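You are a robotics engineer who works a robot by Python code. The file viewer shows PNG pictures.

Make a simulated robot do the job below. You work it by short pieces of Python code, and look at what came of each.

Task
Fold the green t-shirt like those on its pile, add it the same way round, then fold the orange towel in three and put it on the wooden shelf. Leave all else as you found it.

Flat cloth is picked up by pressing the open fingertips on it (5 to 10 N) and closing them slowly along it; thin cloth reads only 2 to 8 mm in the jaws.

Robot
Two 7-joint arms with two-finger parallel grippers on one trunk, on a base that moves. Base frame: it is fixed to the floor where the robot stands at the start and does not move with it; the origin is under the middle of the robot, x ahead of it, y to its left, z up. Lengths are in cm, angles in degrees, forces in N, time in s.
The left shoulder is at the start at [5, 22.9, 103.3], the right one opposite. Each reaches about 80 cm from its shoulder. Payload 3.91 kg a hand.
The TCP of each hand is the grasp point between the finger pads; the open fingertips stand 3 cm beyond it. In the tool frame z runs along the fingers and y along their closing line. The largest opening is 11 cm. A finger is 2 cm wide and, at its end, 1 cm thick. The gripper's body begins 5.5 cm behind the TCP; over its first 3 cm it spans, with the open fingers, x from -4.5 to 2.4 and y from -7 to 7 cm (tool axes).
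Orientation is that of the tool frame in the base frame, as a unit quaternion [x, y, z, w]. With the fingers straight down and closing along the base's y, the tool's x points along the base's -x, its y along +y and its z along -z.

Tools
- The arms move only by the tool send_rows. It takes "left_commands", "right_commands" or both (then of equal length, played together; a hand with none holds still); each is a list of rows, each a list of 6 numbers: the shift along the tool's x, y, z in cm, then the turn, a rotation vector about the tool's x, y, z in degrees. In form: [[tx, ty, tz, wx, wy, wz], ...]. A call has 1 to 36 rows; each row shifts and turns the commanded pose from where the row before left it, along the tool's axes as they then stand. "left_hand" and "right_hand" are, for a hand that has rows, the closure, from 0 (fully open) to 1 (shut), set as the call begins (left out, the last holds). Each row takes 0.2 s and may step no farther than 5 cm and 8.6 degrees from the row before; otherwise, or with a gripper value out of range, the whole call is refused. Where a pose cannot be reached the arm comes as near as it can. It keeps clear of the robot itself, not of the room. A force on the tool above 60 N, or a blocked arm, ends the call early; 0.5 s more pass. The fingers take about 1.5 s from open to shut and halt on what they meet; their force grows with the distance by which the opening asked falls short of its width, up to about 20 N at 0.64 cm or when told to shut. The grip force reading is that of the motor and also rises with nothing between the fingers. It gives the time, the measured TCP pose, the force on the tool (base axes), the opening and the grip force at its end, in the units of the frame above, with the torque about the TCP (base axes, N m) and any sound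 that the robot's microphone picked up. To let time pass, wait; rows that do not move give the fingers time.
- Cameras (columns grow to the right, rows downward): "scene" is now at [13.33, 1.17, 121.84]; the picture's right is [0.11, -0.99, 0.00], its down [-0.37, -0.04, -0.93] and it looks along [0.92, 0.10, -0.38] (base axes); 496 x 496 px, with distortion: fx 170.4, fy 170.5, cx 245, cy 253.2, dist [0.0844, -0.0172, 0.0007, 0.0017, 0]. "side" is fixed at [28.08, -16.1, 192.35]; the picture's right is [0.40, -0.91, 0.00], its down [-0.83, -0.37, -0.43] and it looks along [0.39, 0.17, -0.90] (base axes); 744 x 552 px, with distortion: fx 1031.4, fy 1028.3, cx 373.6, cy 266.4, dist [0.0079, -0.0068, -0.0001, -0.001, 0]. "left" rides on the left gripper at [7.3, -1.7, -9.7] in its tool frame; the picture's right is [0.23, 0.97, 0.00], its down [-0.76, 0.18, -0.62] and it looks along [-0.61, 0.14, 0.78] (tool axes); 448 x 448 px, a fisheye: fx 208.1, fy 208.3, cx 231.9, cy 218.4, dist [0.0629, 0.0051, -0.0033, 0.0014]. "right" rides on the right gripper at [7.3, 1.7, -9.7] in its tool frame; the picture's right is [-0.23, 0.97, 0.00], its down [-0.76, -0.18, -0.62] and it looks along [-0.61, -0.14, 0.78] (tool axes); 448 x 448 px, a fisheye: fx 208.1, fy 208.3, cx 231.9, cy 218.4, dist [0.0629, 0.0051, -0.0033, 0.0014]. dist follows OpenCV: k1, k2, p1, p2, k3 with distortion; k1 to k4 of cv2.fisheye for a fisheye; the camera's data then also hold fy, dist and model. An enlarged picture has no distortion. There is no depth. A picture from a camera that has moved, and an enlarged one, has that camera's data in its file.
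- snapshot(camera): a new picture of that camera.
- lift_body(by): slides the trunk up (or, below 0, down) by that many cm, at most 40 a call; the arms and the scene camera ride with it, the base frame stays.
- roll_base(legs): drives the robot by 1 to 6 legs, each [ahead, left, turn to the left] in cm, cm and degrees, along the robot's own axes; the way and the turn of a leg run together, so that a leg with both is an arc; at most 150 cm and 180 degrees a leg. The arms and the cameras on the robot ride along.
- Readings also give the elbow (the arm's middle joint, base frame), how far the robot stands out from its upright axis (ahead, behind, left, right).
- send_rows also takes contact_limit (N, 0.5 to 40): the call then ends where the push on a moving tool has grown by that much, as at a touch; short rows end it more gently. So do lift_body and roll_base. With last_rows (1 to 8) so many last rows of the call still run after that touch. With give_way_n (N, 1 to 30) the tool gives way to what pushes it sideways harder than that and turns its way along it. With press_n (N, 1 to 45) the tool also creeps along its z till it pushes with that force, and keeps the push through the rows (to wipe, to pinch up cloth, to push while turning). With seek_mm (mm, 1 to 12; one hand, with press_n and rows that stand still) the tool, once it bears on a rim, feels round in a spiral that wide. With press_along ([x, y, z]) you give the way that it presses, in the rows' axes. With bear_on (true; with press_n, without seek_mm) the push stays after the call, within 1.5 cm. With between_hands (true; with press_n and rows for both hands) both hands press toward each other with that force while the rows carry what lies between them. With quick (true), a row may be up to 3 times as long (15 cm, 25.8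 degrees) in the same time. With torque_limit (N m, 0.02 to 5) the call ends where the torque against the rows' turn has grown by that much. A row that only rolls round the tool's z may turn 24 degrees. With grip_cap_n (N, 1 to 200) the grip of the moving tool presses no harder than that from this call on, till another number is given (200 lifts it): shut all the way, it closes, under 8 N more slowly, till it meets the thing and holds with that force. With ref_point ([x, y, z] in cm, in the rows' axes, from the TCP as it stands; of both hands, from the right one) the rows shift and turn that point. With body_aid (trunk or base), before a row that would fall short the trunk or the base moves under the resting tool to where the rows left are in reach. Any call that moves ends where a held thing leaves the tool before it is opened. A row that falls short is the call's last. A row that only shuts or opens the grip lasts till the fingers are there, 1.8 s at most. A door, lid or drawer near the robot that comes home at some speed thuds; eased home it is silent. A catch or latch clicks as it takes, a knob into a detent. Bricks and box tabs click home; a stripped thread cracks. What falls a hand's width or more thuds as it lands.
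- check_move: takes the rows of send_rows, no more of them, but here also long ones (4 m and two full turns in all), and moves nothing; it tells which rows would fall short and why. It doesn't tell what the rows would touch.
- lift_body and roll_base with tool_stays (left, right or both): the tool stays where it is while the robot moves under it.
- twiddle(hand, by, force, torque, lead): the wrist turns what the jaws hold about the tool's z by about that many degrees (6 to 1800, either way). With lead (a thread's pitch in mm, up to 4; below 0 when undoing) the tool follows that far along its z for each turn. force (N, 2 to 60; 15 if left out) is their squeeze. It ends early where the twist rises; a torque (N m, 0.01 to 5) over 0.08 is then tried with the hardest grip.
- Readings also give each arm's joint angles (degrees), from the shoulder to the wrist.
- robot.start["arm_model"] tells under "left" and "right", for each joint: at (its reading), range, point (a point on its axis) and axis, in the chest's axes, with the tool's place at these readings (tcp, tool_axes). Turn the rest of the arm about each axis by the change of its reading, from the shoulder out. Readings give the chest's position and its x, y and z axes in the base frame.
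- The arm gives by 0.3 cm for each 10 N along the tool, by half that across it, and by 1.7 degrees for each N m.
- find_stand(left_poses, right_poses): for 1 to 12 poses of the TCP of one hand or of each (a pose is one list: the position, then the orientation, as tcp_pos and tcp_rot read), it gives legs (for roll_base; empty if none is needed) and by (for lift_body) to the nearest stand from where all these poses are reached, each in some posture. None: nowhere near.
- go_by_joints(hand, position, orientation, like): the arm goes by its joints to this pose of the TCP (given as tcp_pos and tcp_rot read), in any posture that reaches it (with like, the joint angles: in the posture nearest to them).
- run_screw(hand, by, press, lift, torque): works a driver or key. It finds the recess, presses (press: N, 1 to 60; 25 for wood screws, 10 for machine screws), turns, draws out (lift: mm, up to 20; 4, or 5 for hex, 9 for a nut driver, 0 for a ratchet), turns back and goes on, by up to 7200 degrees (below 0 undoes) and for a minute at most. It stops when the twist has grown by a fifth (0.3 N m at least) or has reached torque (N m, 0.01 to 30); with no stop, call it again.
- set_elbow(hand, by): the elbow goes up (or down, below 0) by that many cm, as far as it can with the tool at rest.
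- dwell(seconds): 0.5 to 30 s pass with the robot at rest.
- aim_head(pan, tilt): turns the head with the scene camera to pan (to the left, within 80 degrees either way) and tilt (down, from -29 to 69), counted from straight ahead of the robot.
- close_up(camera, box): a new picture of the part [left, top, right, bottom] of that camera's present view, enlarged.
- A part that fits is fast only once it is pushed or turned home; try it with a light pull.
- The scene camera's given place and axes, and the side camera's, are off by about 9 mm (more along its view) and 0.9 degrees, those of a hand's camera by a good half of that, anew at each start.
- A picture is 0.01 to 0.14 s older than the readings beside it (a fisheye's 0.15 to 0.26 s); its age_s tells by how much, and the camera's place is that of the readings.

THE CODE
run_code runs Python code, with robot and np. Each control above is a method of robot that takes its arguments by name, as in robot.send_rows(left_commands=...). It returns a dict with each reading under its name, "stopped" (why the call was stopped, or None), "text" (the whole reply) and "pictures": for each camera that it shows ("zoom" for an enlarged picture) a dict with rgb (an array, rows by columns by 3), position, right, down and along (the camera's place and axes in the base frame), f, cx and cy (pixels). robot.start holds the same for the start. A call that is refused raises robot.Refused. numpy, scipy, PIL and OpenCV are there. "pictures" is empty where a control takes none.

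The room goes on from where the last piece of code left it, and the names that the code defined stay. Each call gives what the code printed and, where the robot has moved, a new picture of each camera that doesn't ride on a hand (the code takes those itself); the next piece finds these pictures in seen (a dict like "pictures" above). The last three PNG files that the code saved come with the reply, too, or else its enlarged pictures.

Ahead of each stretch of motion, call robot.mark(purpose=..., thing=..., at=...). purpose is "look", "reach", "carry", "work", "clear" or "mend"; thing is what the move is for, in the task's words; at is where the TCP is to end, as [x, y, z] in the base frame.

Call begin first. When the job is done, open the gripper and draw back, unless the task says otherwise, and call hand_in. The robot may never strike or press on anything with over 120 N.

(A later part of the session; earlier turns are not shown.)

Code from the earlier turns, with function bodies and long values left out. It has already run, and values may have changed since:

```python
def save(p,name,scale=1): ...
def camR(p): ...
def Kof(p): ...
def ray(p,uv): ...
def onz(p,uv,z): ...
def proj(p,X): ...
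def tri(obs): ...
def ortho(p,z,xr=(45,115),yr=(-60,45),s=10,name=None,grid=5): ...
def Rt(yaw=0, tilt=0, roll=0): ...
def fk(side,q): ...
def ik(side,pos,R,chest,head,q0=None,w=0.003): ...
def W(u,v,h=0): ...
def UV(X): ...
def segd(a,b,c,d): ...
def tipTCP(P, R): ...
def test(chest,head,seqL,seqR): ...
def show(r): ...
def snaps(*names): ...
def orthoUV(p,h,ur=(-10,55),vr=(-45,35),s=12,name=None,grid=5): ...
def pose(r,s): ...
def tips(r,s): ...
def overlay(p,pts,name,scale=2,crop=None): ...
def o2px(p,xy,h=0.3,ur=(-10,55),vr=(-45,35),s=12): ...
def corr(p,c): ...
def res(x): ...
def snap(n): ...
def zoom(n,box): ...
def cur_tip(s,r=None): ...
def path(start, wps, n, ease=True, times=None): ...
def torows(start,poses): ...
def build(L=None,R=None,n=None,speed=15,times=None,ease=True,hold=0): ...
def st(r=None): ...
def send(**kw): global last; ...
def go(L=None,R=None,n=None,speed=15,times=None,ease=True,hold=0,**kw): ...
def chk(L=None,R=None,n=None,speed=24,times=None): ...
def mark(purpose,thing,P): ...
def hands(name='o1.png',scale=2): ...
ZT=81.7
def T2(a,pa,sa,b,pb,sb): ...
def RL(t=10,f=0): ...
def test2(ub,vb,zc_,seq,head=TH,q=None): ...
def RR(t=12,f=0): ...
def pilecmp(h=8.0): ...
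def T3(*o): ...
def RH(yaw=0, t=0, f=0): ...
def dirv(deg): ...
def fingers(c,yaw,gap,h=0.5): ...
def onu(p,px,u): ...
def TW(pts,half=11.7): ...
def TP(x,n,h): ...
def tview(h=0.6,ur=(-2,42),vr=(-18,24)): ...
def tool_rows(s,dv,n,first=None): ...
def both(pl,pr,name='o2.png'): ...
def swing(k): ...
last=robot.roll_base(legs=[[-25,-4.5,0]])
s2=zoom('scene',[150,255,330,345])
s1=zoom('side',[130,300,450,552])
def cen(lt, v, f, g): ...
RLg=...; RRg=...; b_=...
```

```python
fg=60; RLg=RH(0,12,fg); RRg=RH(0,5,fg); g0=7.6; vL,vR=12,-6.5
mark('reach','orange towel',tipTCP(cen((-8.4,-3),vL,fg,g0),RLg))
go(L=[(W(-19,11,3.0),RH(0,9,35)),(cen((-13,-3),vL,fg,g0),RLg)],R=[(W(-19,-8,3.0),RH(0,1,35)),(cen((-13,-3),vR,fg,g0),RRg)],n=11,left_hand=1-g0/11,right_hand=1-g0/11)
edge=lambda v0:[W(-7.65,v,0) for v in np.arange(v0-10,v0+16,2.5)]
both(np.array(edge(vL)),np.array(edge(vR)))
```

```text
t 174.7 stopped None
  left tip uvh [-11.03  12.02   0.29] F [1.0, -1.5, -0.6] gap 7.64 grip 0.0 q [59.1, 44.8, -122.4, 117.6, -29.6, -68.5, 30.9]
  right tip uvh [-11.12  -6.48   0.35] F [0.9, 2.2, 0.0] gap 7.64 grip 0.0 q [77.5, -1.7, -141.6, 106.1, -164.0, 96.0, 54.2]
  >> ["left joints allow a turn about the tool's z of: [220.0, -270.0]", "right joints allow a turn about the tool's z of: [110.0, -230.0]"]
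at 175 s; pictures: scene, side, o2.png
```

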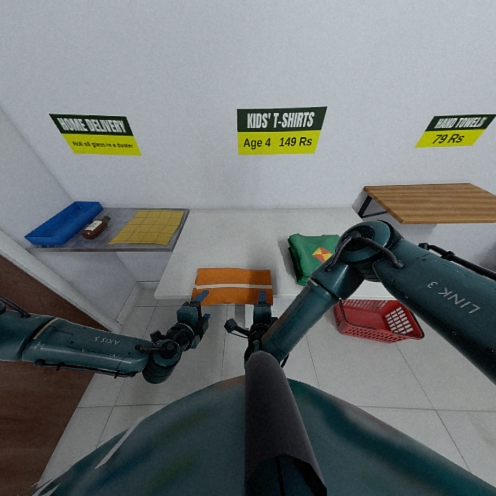

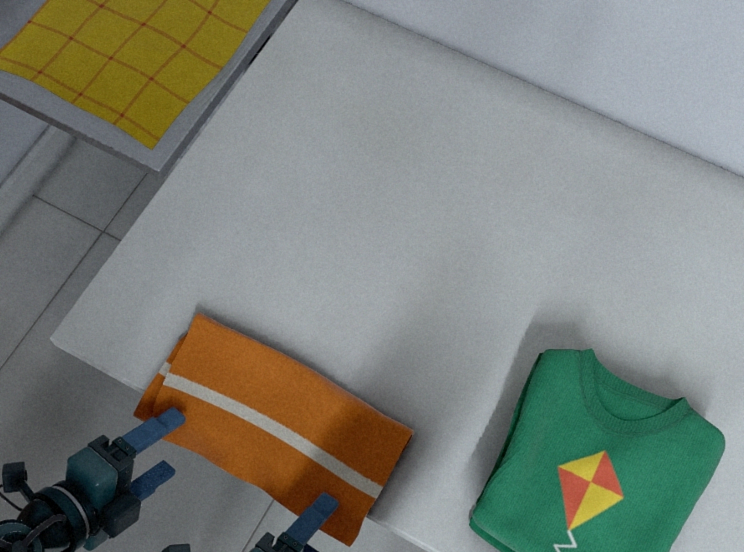

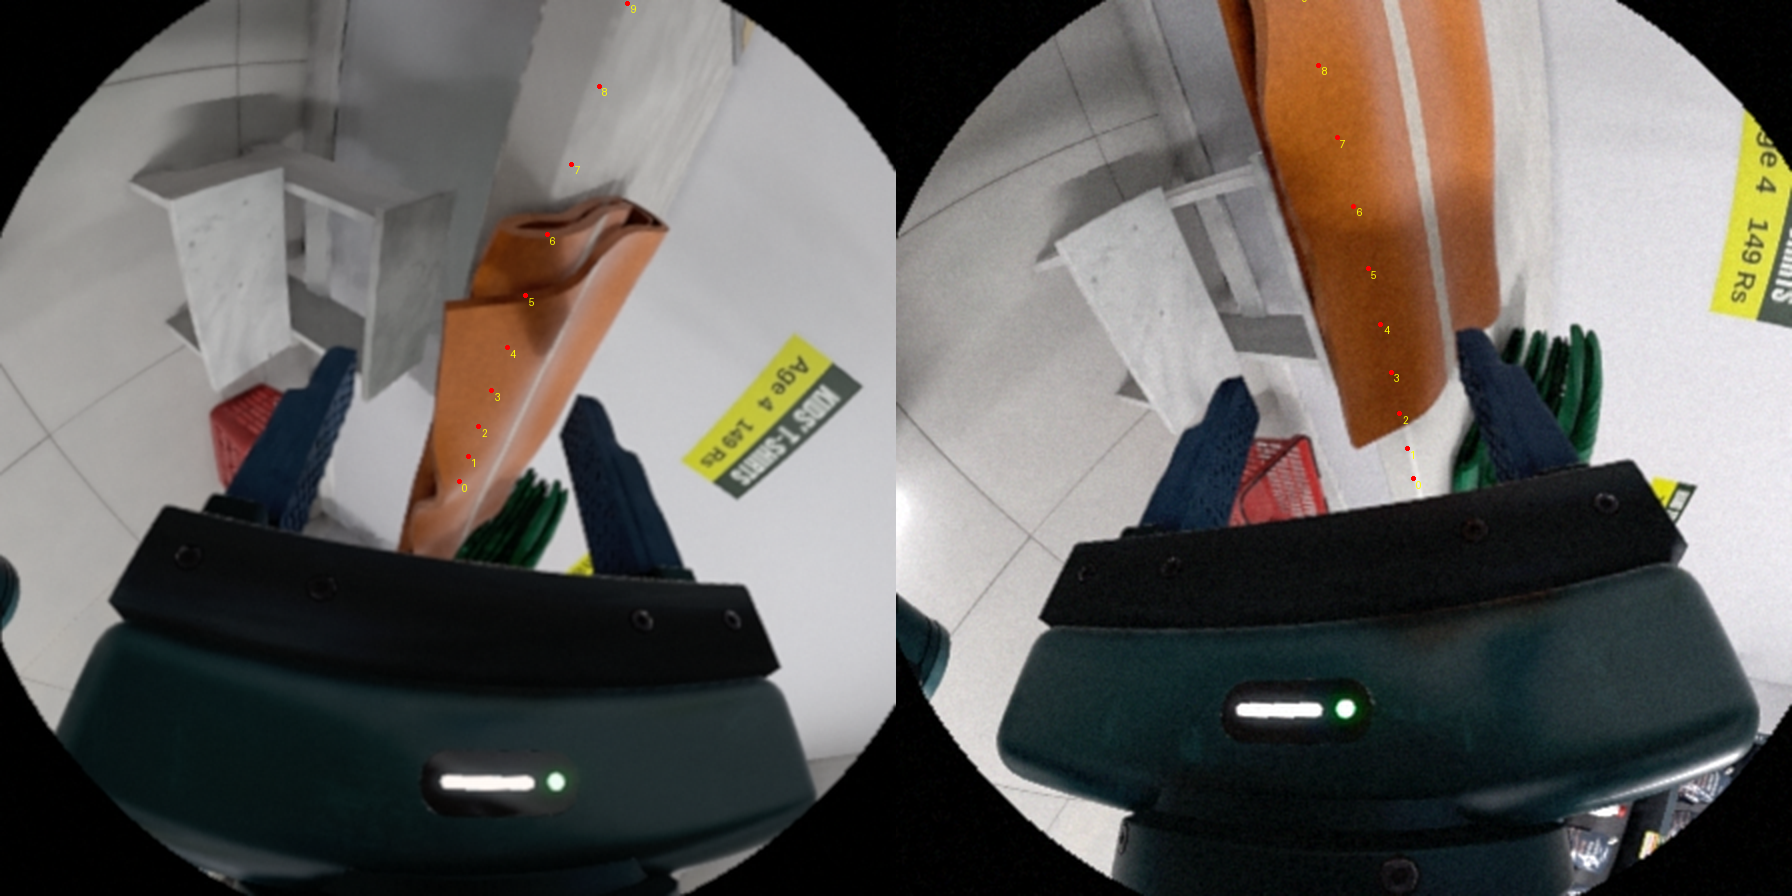

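```python
go(L=[(cen((-8.5,-3),vL,fg,g0),RLg)],R=[(cen((-8.4,-3),vR,fg,g0),RRg)],n=5)
both(np.array(edge(vL)),np.array(edge(vR)),'o2.png')
print(last['left_force'],last['right_force'])
```

```text
t 176.3 stopped None
  left tip uvh [-6.58 12.03  0.28] F [0.7, -1.3, -0.4] gap 7.64 grip 0.0 q [61.6, 43.5, -119.4, 111.6, -25.5, -61.9, 30.6]
  right tip uvh [-6.5  -6.51  0.23] F [0.8, 2.3, 0.0] gap 7.64 grip 0.1 q [79.6, -0.2, -140.9, 100.1, -163.7, 87.8, 51.1]
  >> ["left joints allow a turn about the tool's z of: [220.0, -270.0]", "right joints allow a turn about the tool's z of: [120.0, -230.0]"]
[0.7, -1.3, -0.4] [0.8, 2.3, 0.0]
at 176 s; pictures: scene, side, o2.png
```

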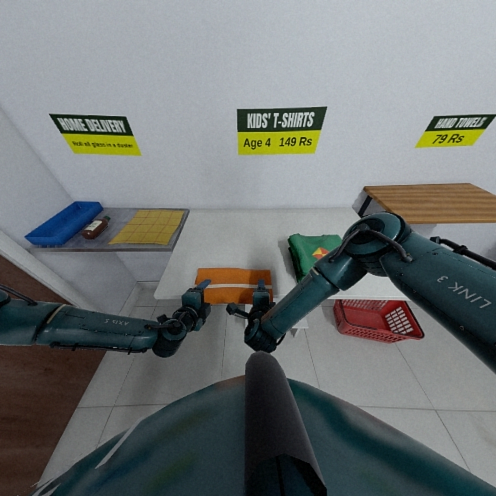

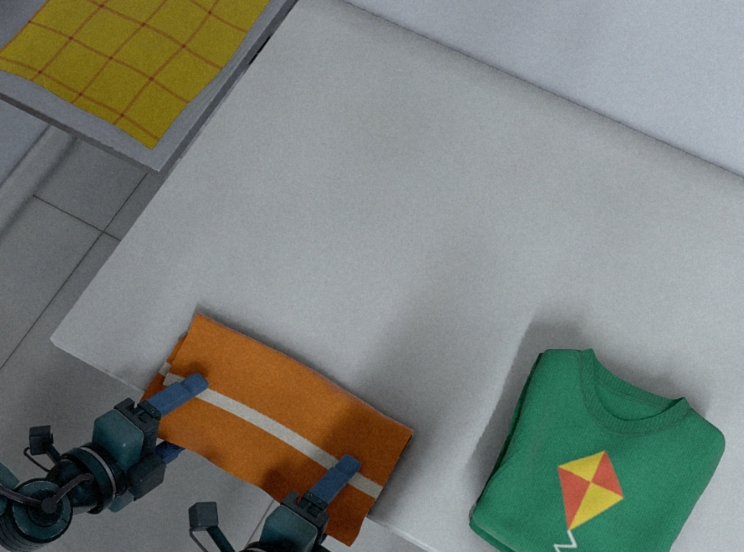

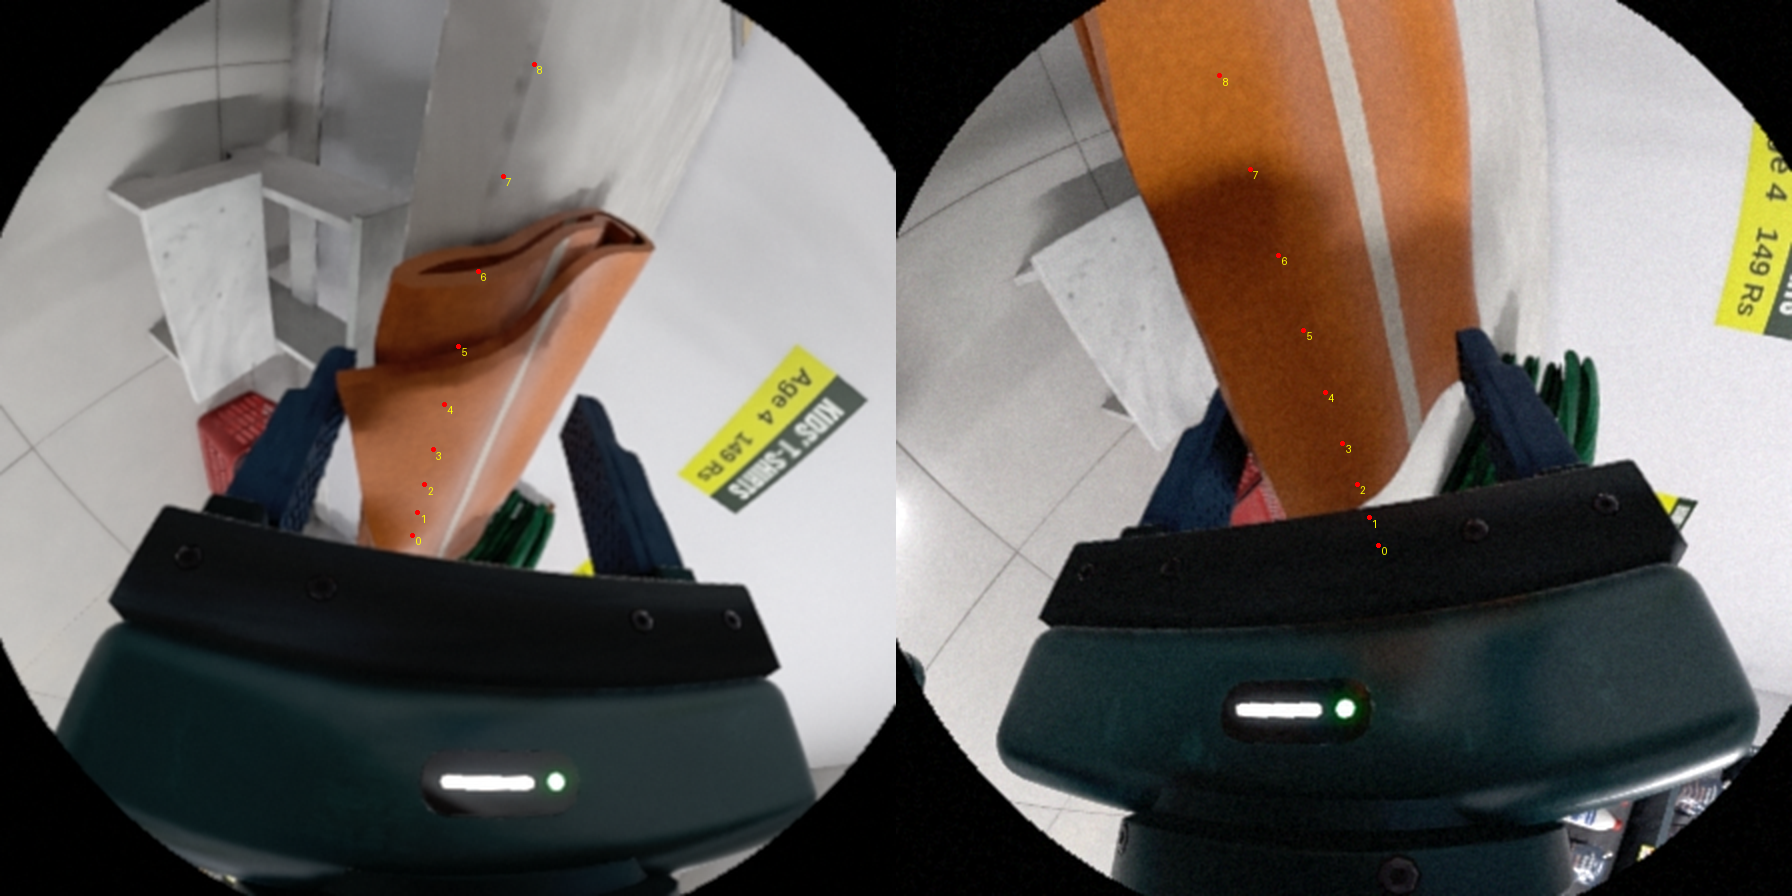

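```python
go(L=[(W(-7.9,vL,1.05),RLg)],R=[(W(-7.85,vR,1.05),RRg)],n=4,ease=False,hold=3,left_hand=1,right_hand=1,grip_cap_n=200)
hands('hands.png')
s1=zoom('side',[110,290,450,552]); save(s1,'zs.png',2)
```

```text
t 177.7 stopped None
  left tip uvh [-7.96 11.98  1.1 ] F [1.3, -1.8, 0.3] gap 0.78 grip 19.9 q [62.3, 44.3, -120.9, 115.0, -26.2, -64.7, 30.5]
  right tip uvh [-7.78 -6.49  1.04] F [1.6, 2.8, 0.5] gap 1.26 grip 19.9 q [79.9, -0.4, -140.4, 103.1, -163.3, 91.2, 51.7]
  >> ["left joints allow a turn about the tool's z of: [220.0, -270.0]", "right joints allow a turn about the tool's z of: [120.0, -230.0]"]
at 178 s; pictures: scene, side, hands.png, zs.png
```

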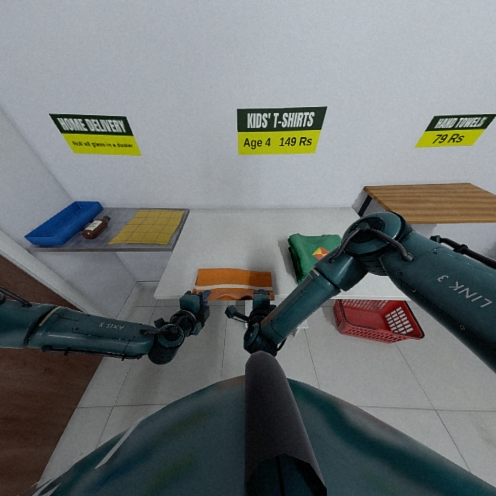

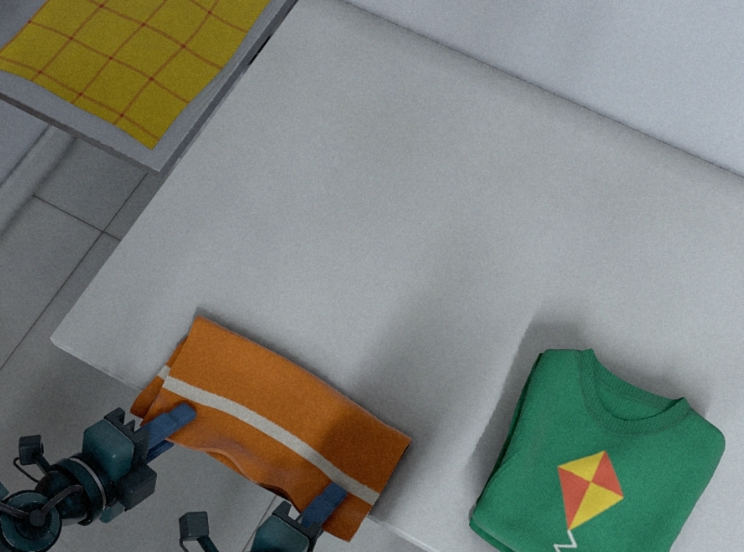

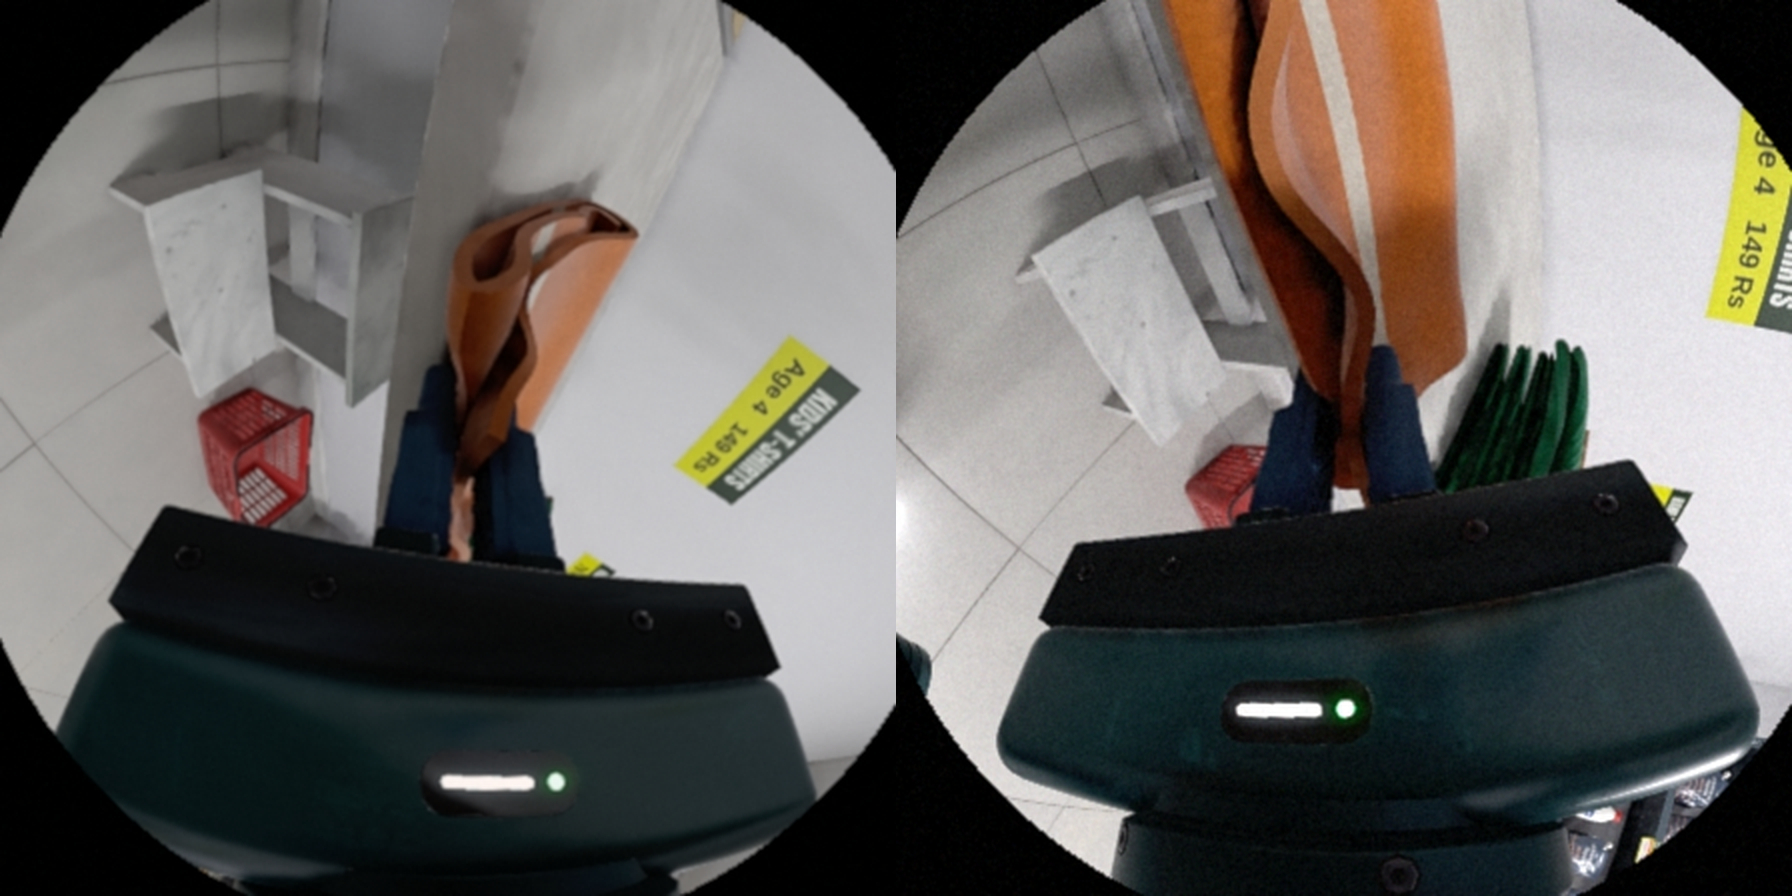

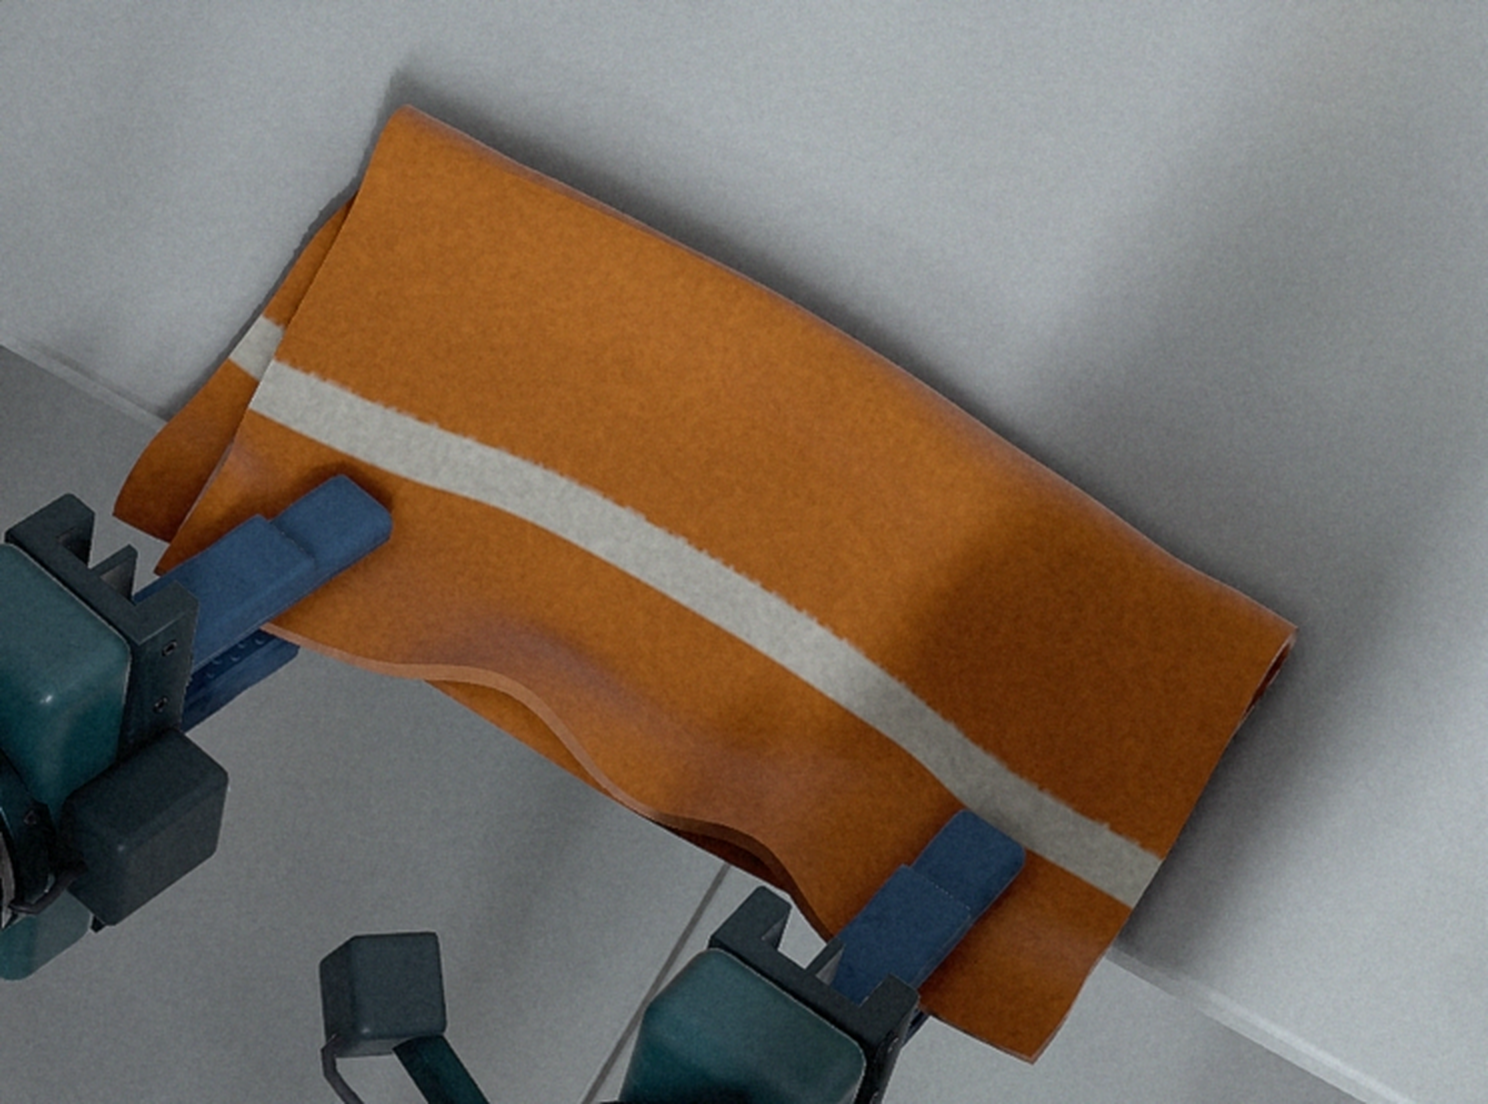

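```python
fc=48; RLc=RH(0,12,fc); RRc=RH(0,5,fc)
mark('carry','orange towel',tipTCP(W(0,vL,30),RLc))
go(L=[(W(-6.5,vL,6),RH(0,12,58)),(W(-2,vL,12.5),RH(0,12,54)),(W(-0.5,vL,17),RH(0,12,52))],R=[(W(-6.5,vR,6),RH(0,5,58)),(W(-2,vR,12.5),RH(0,5,54)),(W(-0.5,vR,17),RH(0,5,52))],n=9)
hands('hands.png')
s2=zoom('scene',[170,215,300,325]); save(s2,'zc.png',2)
```

```text
t 180.1 stopped None
  left tip uvh [-0.45 11.91 16.98] F [1.0, -1.5, -1.1] gap 0.76 grip 20.0 q [92.6, 49.1, -114.3, 122.9, 20.8, -55.1, 8.4]
  right tip uvh [-0.5  -6.53 17.01] F [0.9, 2.5, -0.7] gap 1.23 grip 19.4 q [105.6, 11.2, -125.3, 111.0, -139.0, 76.0, 29.9]
  >> ["left joints allow a turn about the tool's z of: [210.0, -260.0]", "right joints allow a turn about the tool's z of: [170.0, -220.0]"]
at 181 s; pictures: scene, side, hands.png, zc.png
```

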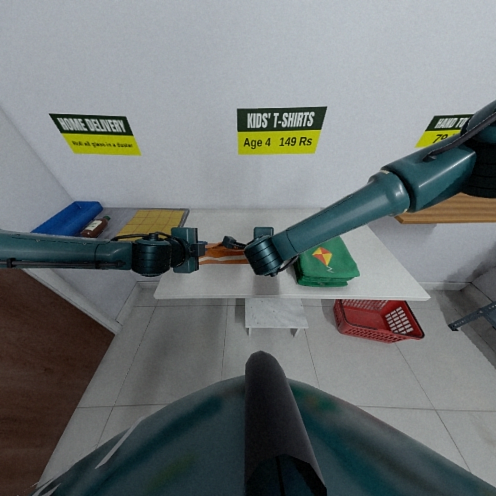

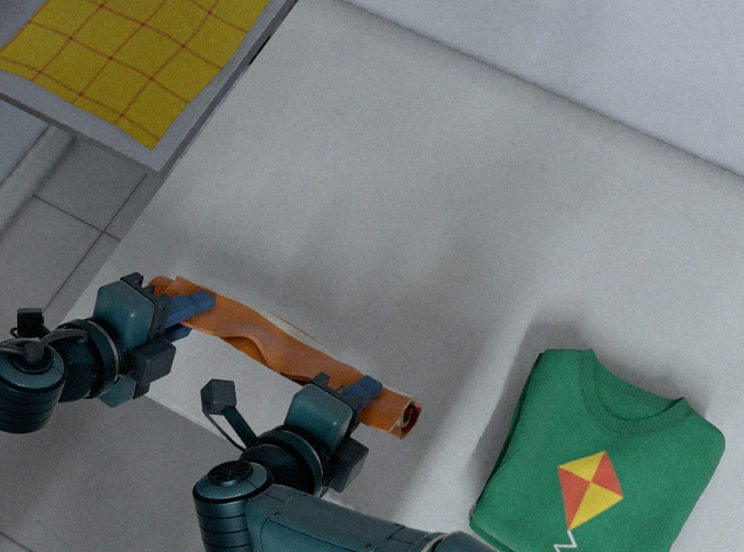

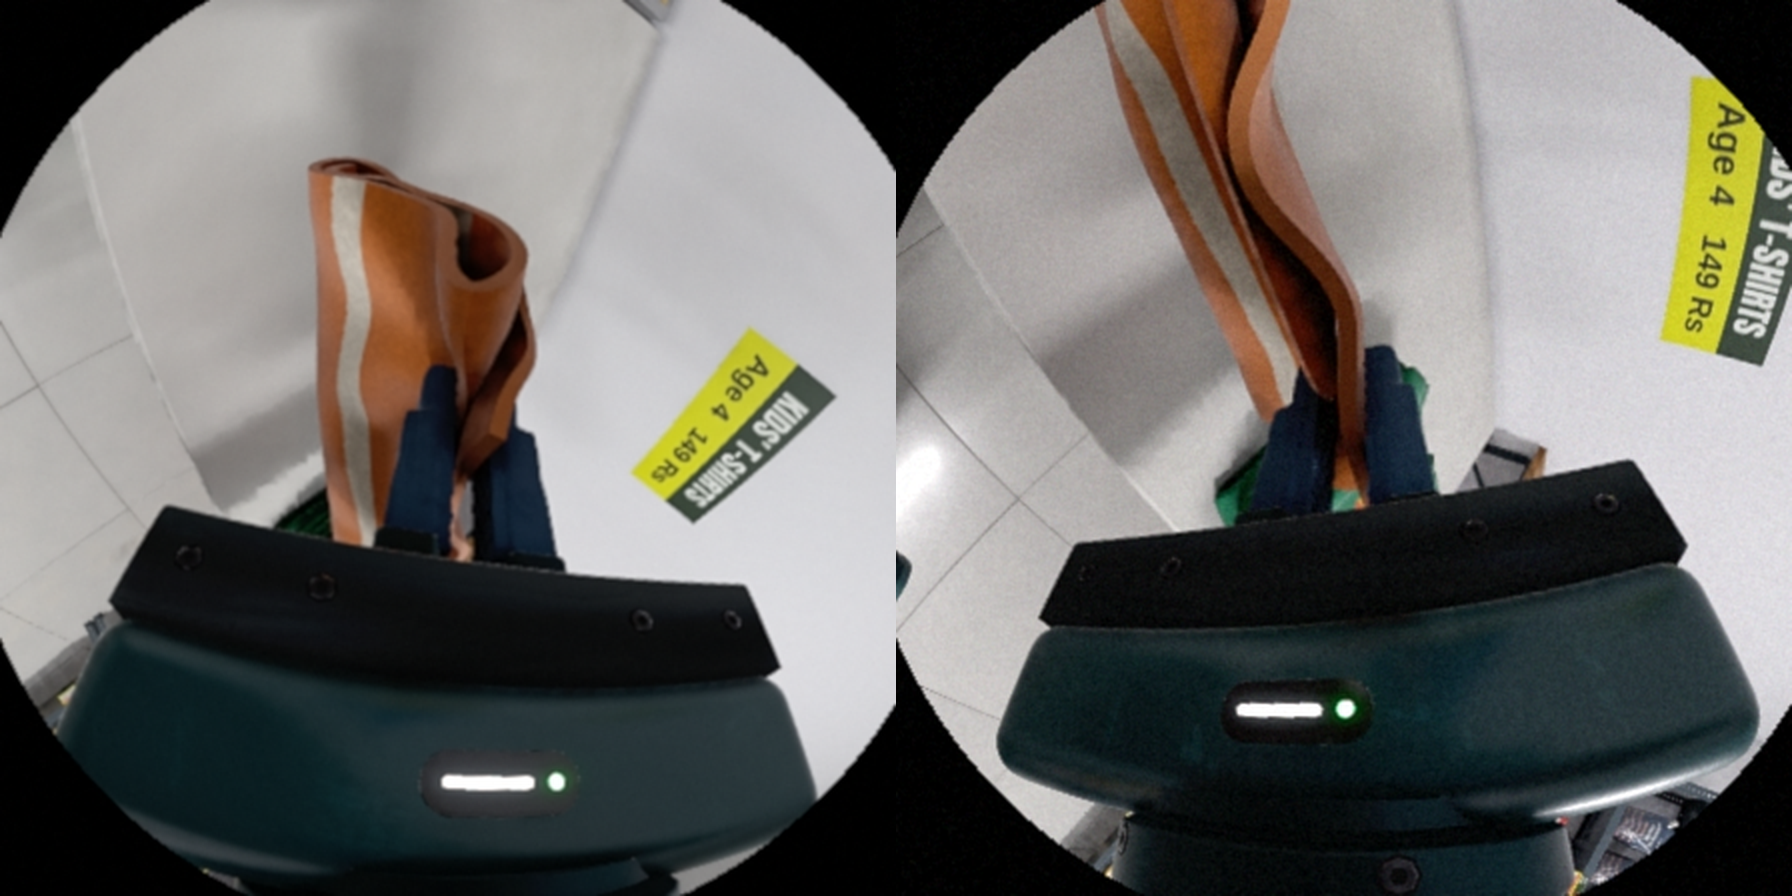

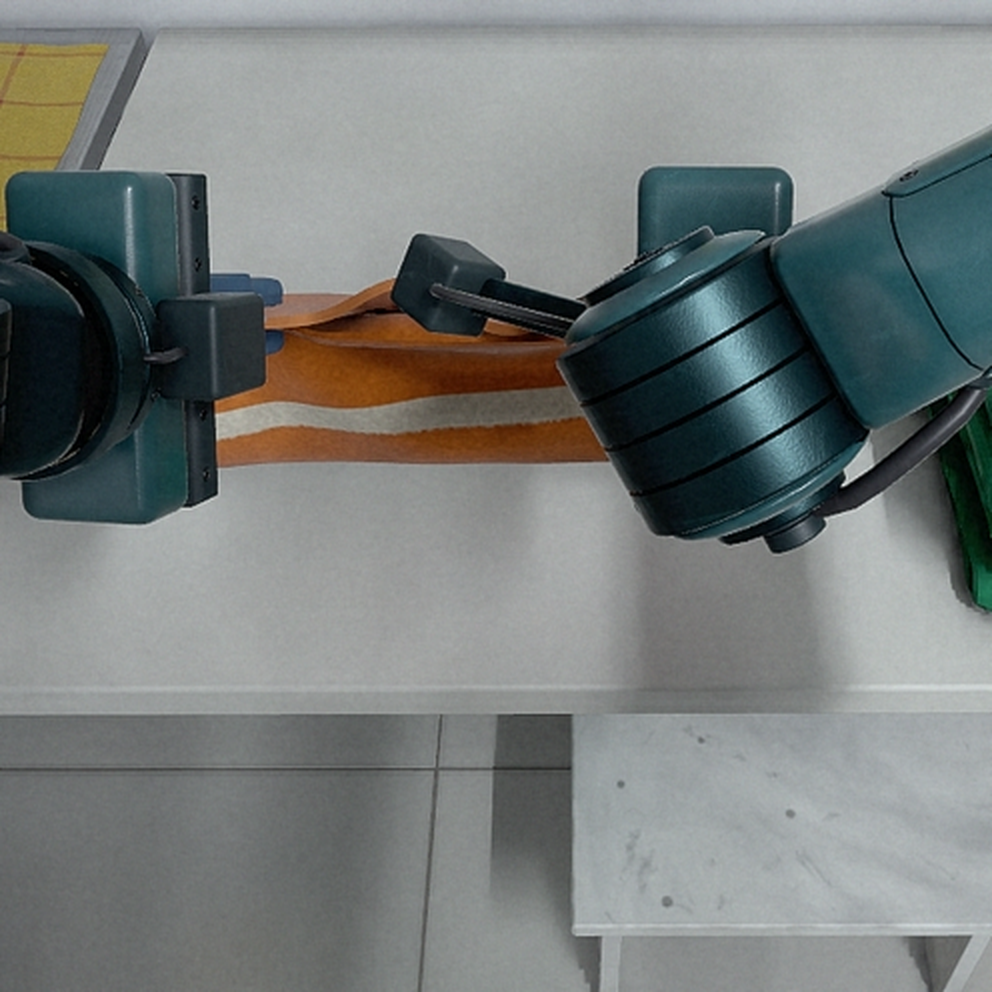

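```python
st()
sc=snap('scene'); save(sc,'sc.png',2)
for n_,px in [('rack foot',(450,327)),('rack2',(495,318)),('basket fl',(340,333)),('basket fr',(392,343))]:
    print(n_,UV(onz(sc,np.array([px],float),0)[0]))
for n_,px in [('basket rim fl',(352,327)),('basket rim fr',(424,336))]:
    print(n_,[UV(onz(sc,np.array([px],float),z)[0]) for z in (15,22)])
z1=zoom('scene',[330,200,496,400]); save(z1,'z1.png',2)
print([l for l in last['text'].split('\n') if l.startswith(('robot x','chest p','stands','trunk'))])
```

```text
t 180.1 stopped None
  left tip uvh [-0.45 11.91 16.98] F [1.0, -1.5, -1.1] gap 0.76 grip 20.0 q [92.6, 49.1, -114.3, 122.9, 20.8, -55.1, 8.4]
  right tip uvh [-0.5  -6.53 17.01] F [0.9, 2.5, -0.7] gap 1.23 grip 19.4 q [105.6, 11.2, -125.3, 111.0, -139.0, 76.0, 29.9]
rack foot [  18.89 -150.05  -81.7 ]
rack2 [  26.71 -187.22  -81.7 ]
basket fl [ 11.48 -70.56 -81.7 ]
basket fr [   6.2  -103.16  -81.7 ]
basket rim fl [array([  9.91, -72.25, -66.7 ]), array([  7.01, -68.12, -59.7 ])]
basket rim fr [array([   6.05, -113.62,  -66.7 ]), array([   3.37, -107.08,  -59.7 ])]
['trunk travel left (down, up): [-44.2, 6.1]', 'robot x, y, heading: [3.9, 5.99, -4.5]', 'stands out: [54.0, 30.0, 52.0, 34.0]', 'chest position: [4.18, 5.71, 122.14]']
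at 181 s; pictures: sc.png, z1.png
```

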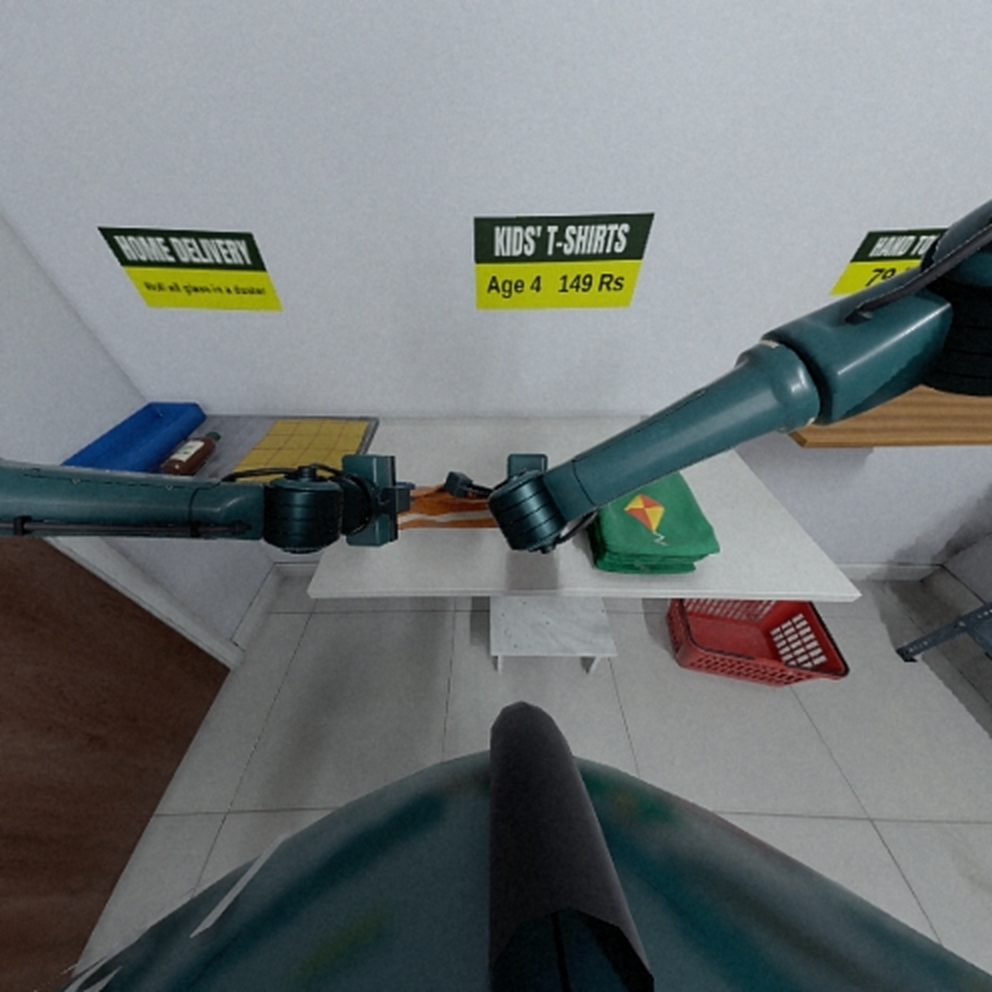

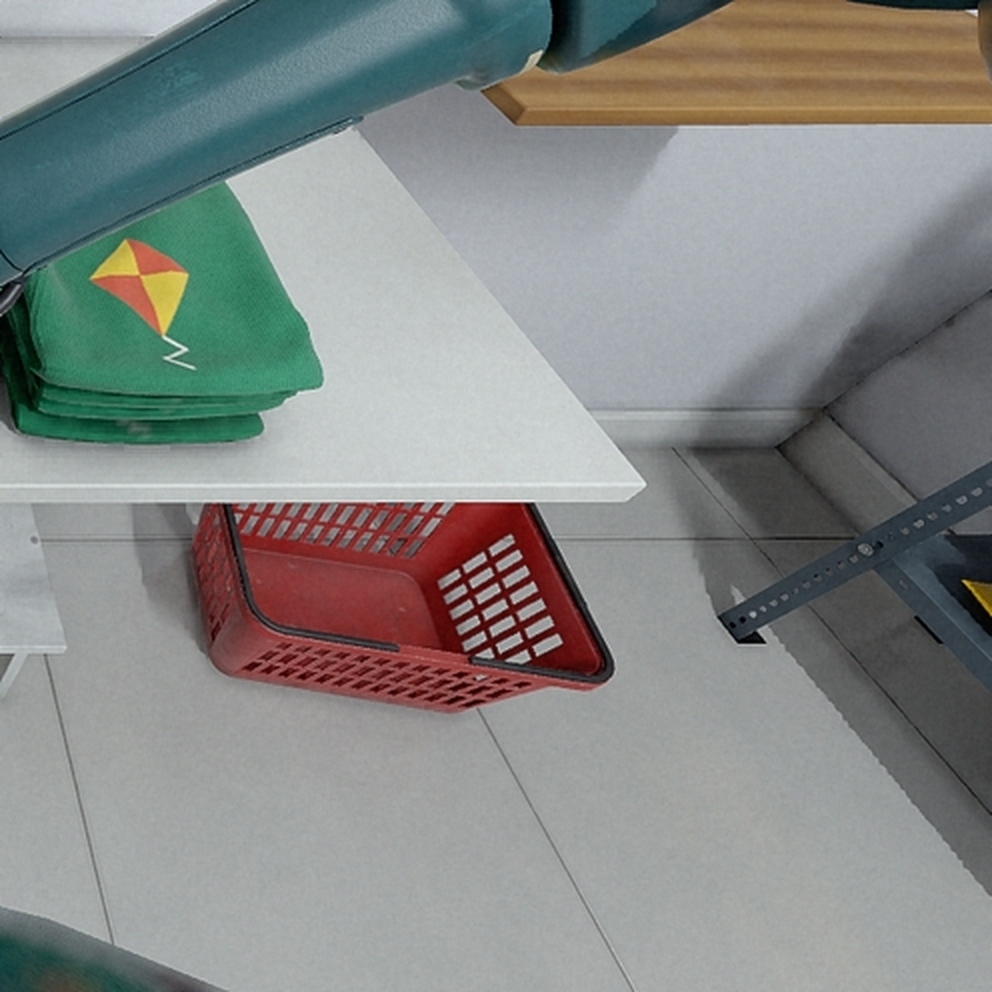

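```python
fc=52; RLc=RH(0,12,fc); RRc=RH(0,5,fc)
mark('carry','orange towel',tipTCP(W(0,vL,29),RLc))
go(L=[(W(0,vL,29),RLc)],R=[(W(0,vR,29),RRc)],n=6)
robot.mark(purpose='look',thing='way to the wooden shelf',at=[float(x) for x in last['right_tcp_pos']])
last=robot.aim_head(pan=-70,tilt=45)
sc=snap('scene')
pts=[W(u,v,-ZT) for u,v in [(-85,-35),(-80,-60),(-74,-90),(-68,-125),(-36,-125),(-5,-125),(-5,-90),(-36,-150),(-70,-150)]]
overlay(sc,np.array(pts),'sc.png',2)
```

```text
t 183.0 stopped None
  left tip uvh [ 0.07 11.95 28.93] F [0.7, -1.5, -1.0] gap 0.76 grip 19.8 q [109.7, 51.3, -108.6, 125.2, 46.7, -57.7, -4.4]
  right tip uvh [ 0.09 -6.54 29.01] F [0.9, 2.3, -0.6] gap 1.23 grip 20.1 q [119.8, 16.1, -116.5, 112.6, -122.1, 75.6, 17.0]
  >> ["left joints allow a turn about the tool's z of: [190.0, -270.0]", "right joints allow a turn about the tool's z of: [200.0, -210.0]"]
at 185 s; pictures: scene, side, sc.png
```

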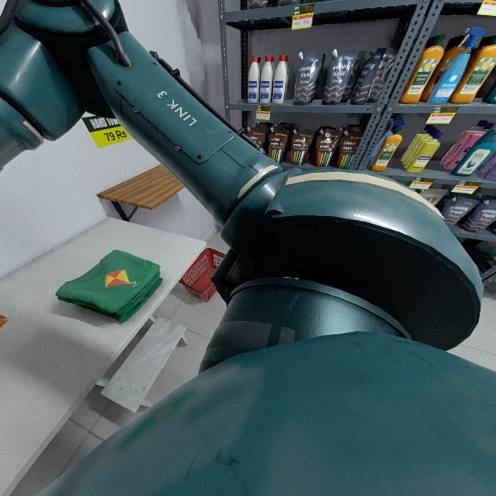

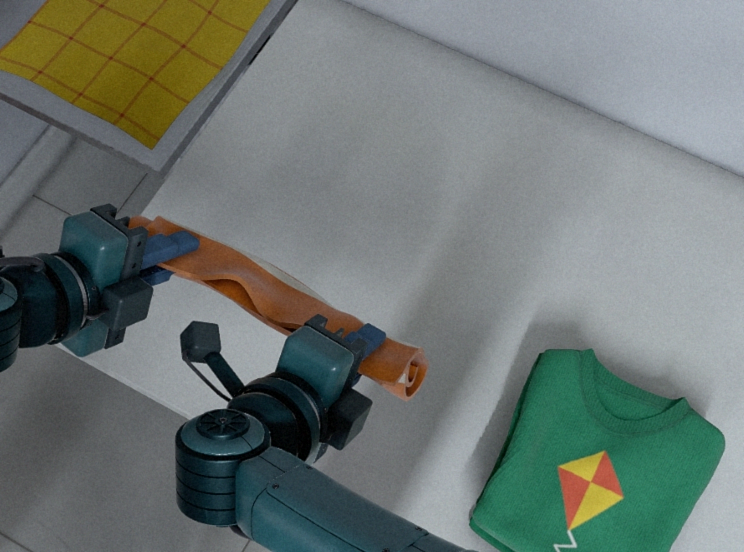

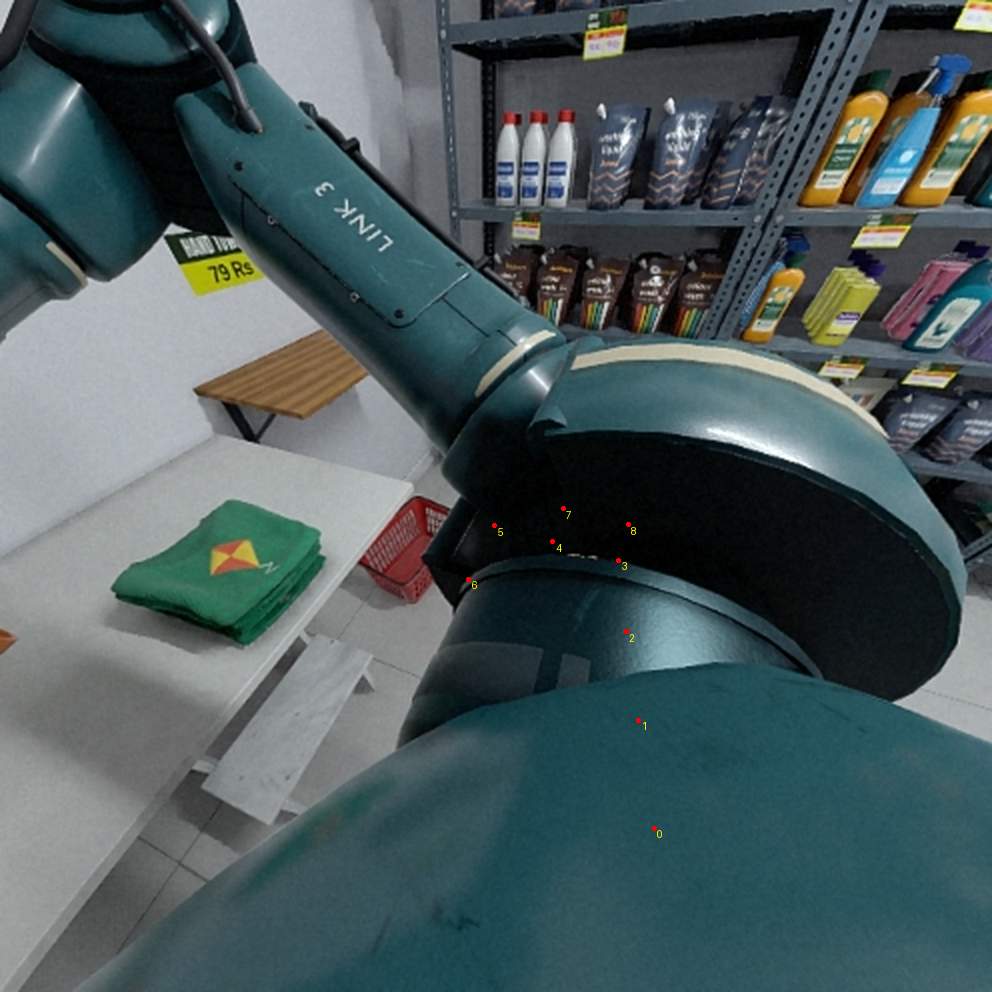

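```python
mark('carry','orange towel',tipTCP(W(17,vL-88,29),RLc))
last=robot.aim_head(pan=0,tilt=35)
last=robot.roll_base(legs=[[16.5,-88,0]]); st()
print([l for l in last['text'].split('\n') if l.startswith(('robot x','chest p','stands'))], UV(np.array(last['chest position'])))
print(last['text'][-400:])
sh=[W(u,v,11.8) for u,v in [(20,-63.5),(20,-88),(20,-112.5),(51,-63.5),(51,-88),(51,-112.5)]]
sc=snap('scene'); overlay(sc,np.array(sh),'sc.png',2)
both(np.array(sh),np.array(sh))
```

```text
t 194.8 stopped None
  left tip uvh [ 16.08 -77.04  28.94] F [0.8, -1.4, -0.9] gap 0.76 grip 20.0 q [109.7, 51.3, -108.6, 125.3, 46.7, -57.7, -4.4]
  right tip uvh [ 15.89 -95.52  29.01] F [0.9, 2.3, -0.6] gap 1.23 grip 20.4 q [119.8, 16.3, -116.5, 113.0, -122.4, 75.3, 16.9]
['robot x, y, heading: [12.5, -83.96, -5.4]', 'stands out: [54.0, 30.0, 52.0, 36.0]', 'chest position: [12.64, -83.95, 122.16]'] [-37.22 -90.53  40.46]
_force: 20.4
right_joint angles: [119.8, 16.3, -116.5, 113.0, -122.4, 75.3, 16.9]
right_elbow: [41.42, -116.69, 136.41]
trunk travel left (down, up): [-44.2, 6.1]
robot x, y, heading: [12.5, -83.96, -5.4]
stands out: [54.0, 30.0, 52.0, 36.0]
chest position: [12.64, -83.95, 122.16]
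chest axes: [[0.9957, -0.0928, -0.0001], [0.0928, 0.9957, -0.0002], [0.0001, 0.0002, 1.0]]
head pan, tilt: [0.0, 35.1]
at 195 s; pictures: scene, side, sc.png, o2.png
```

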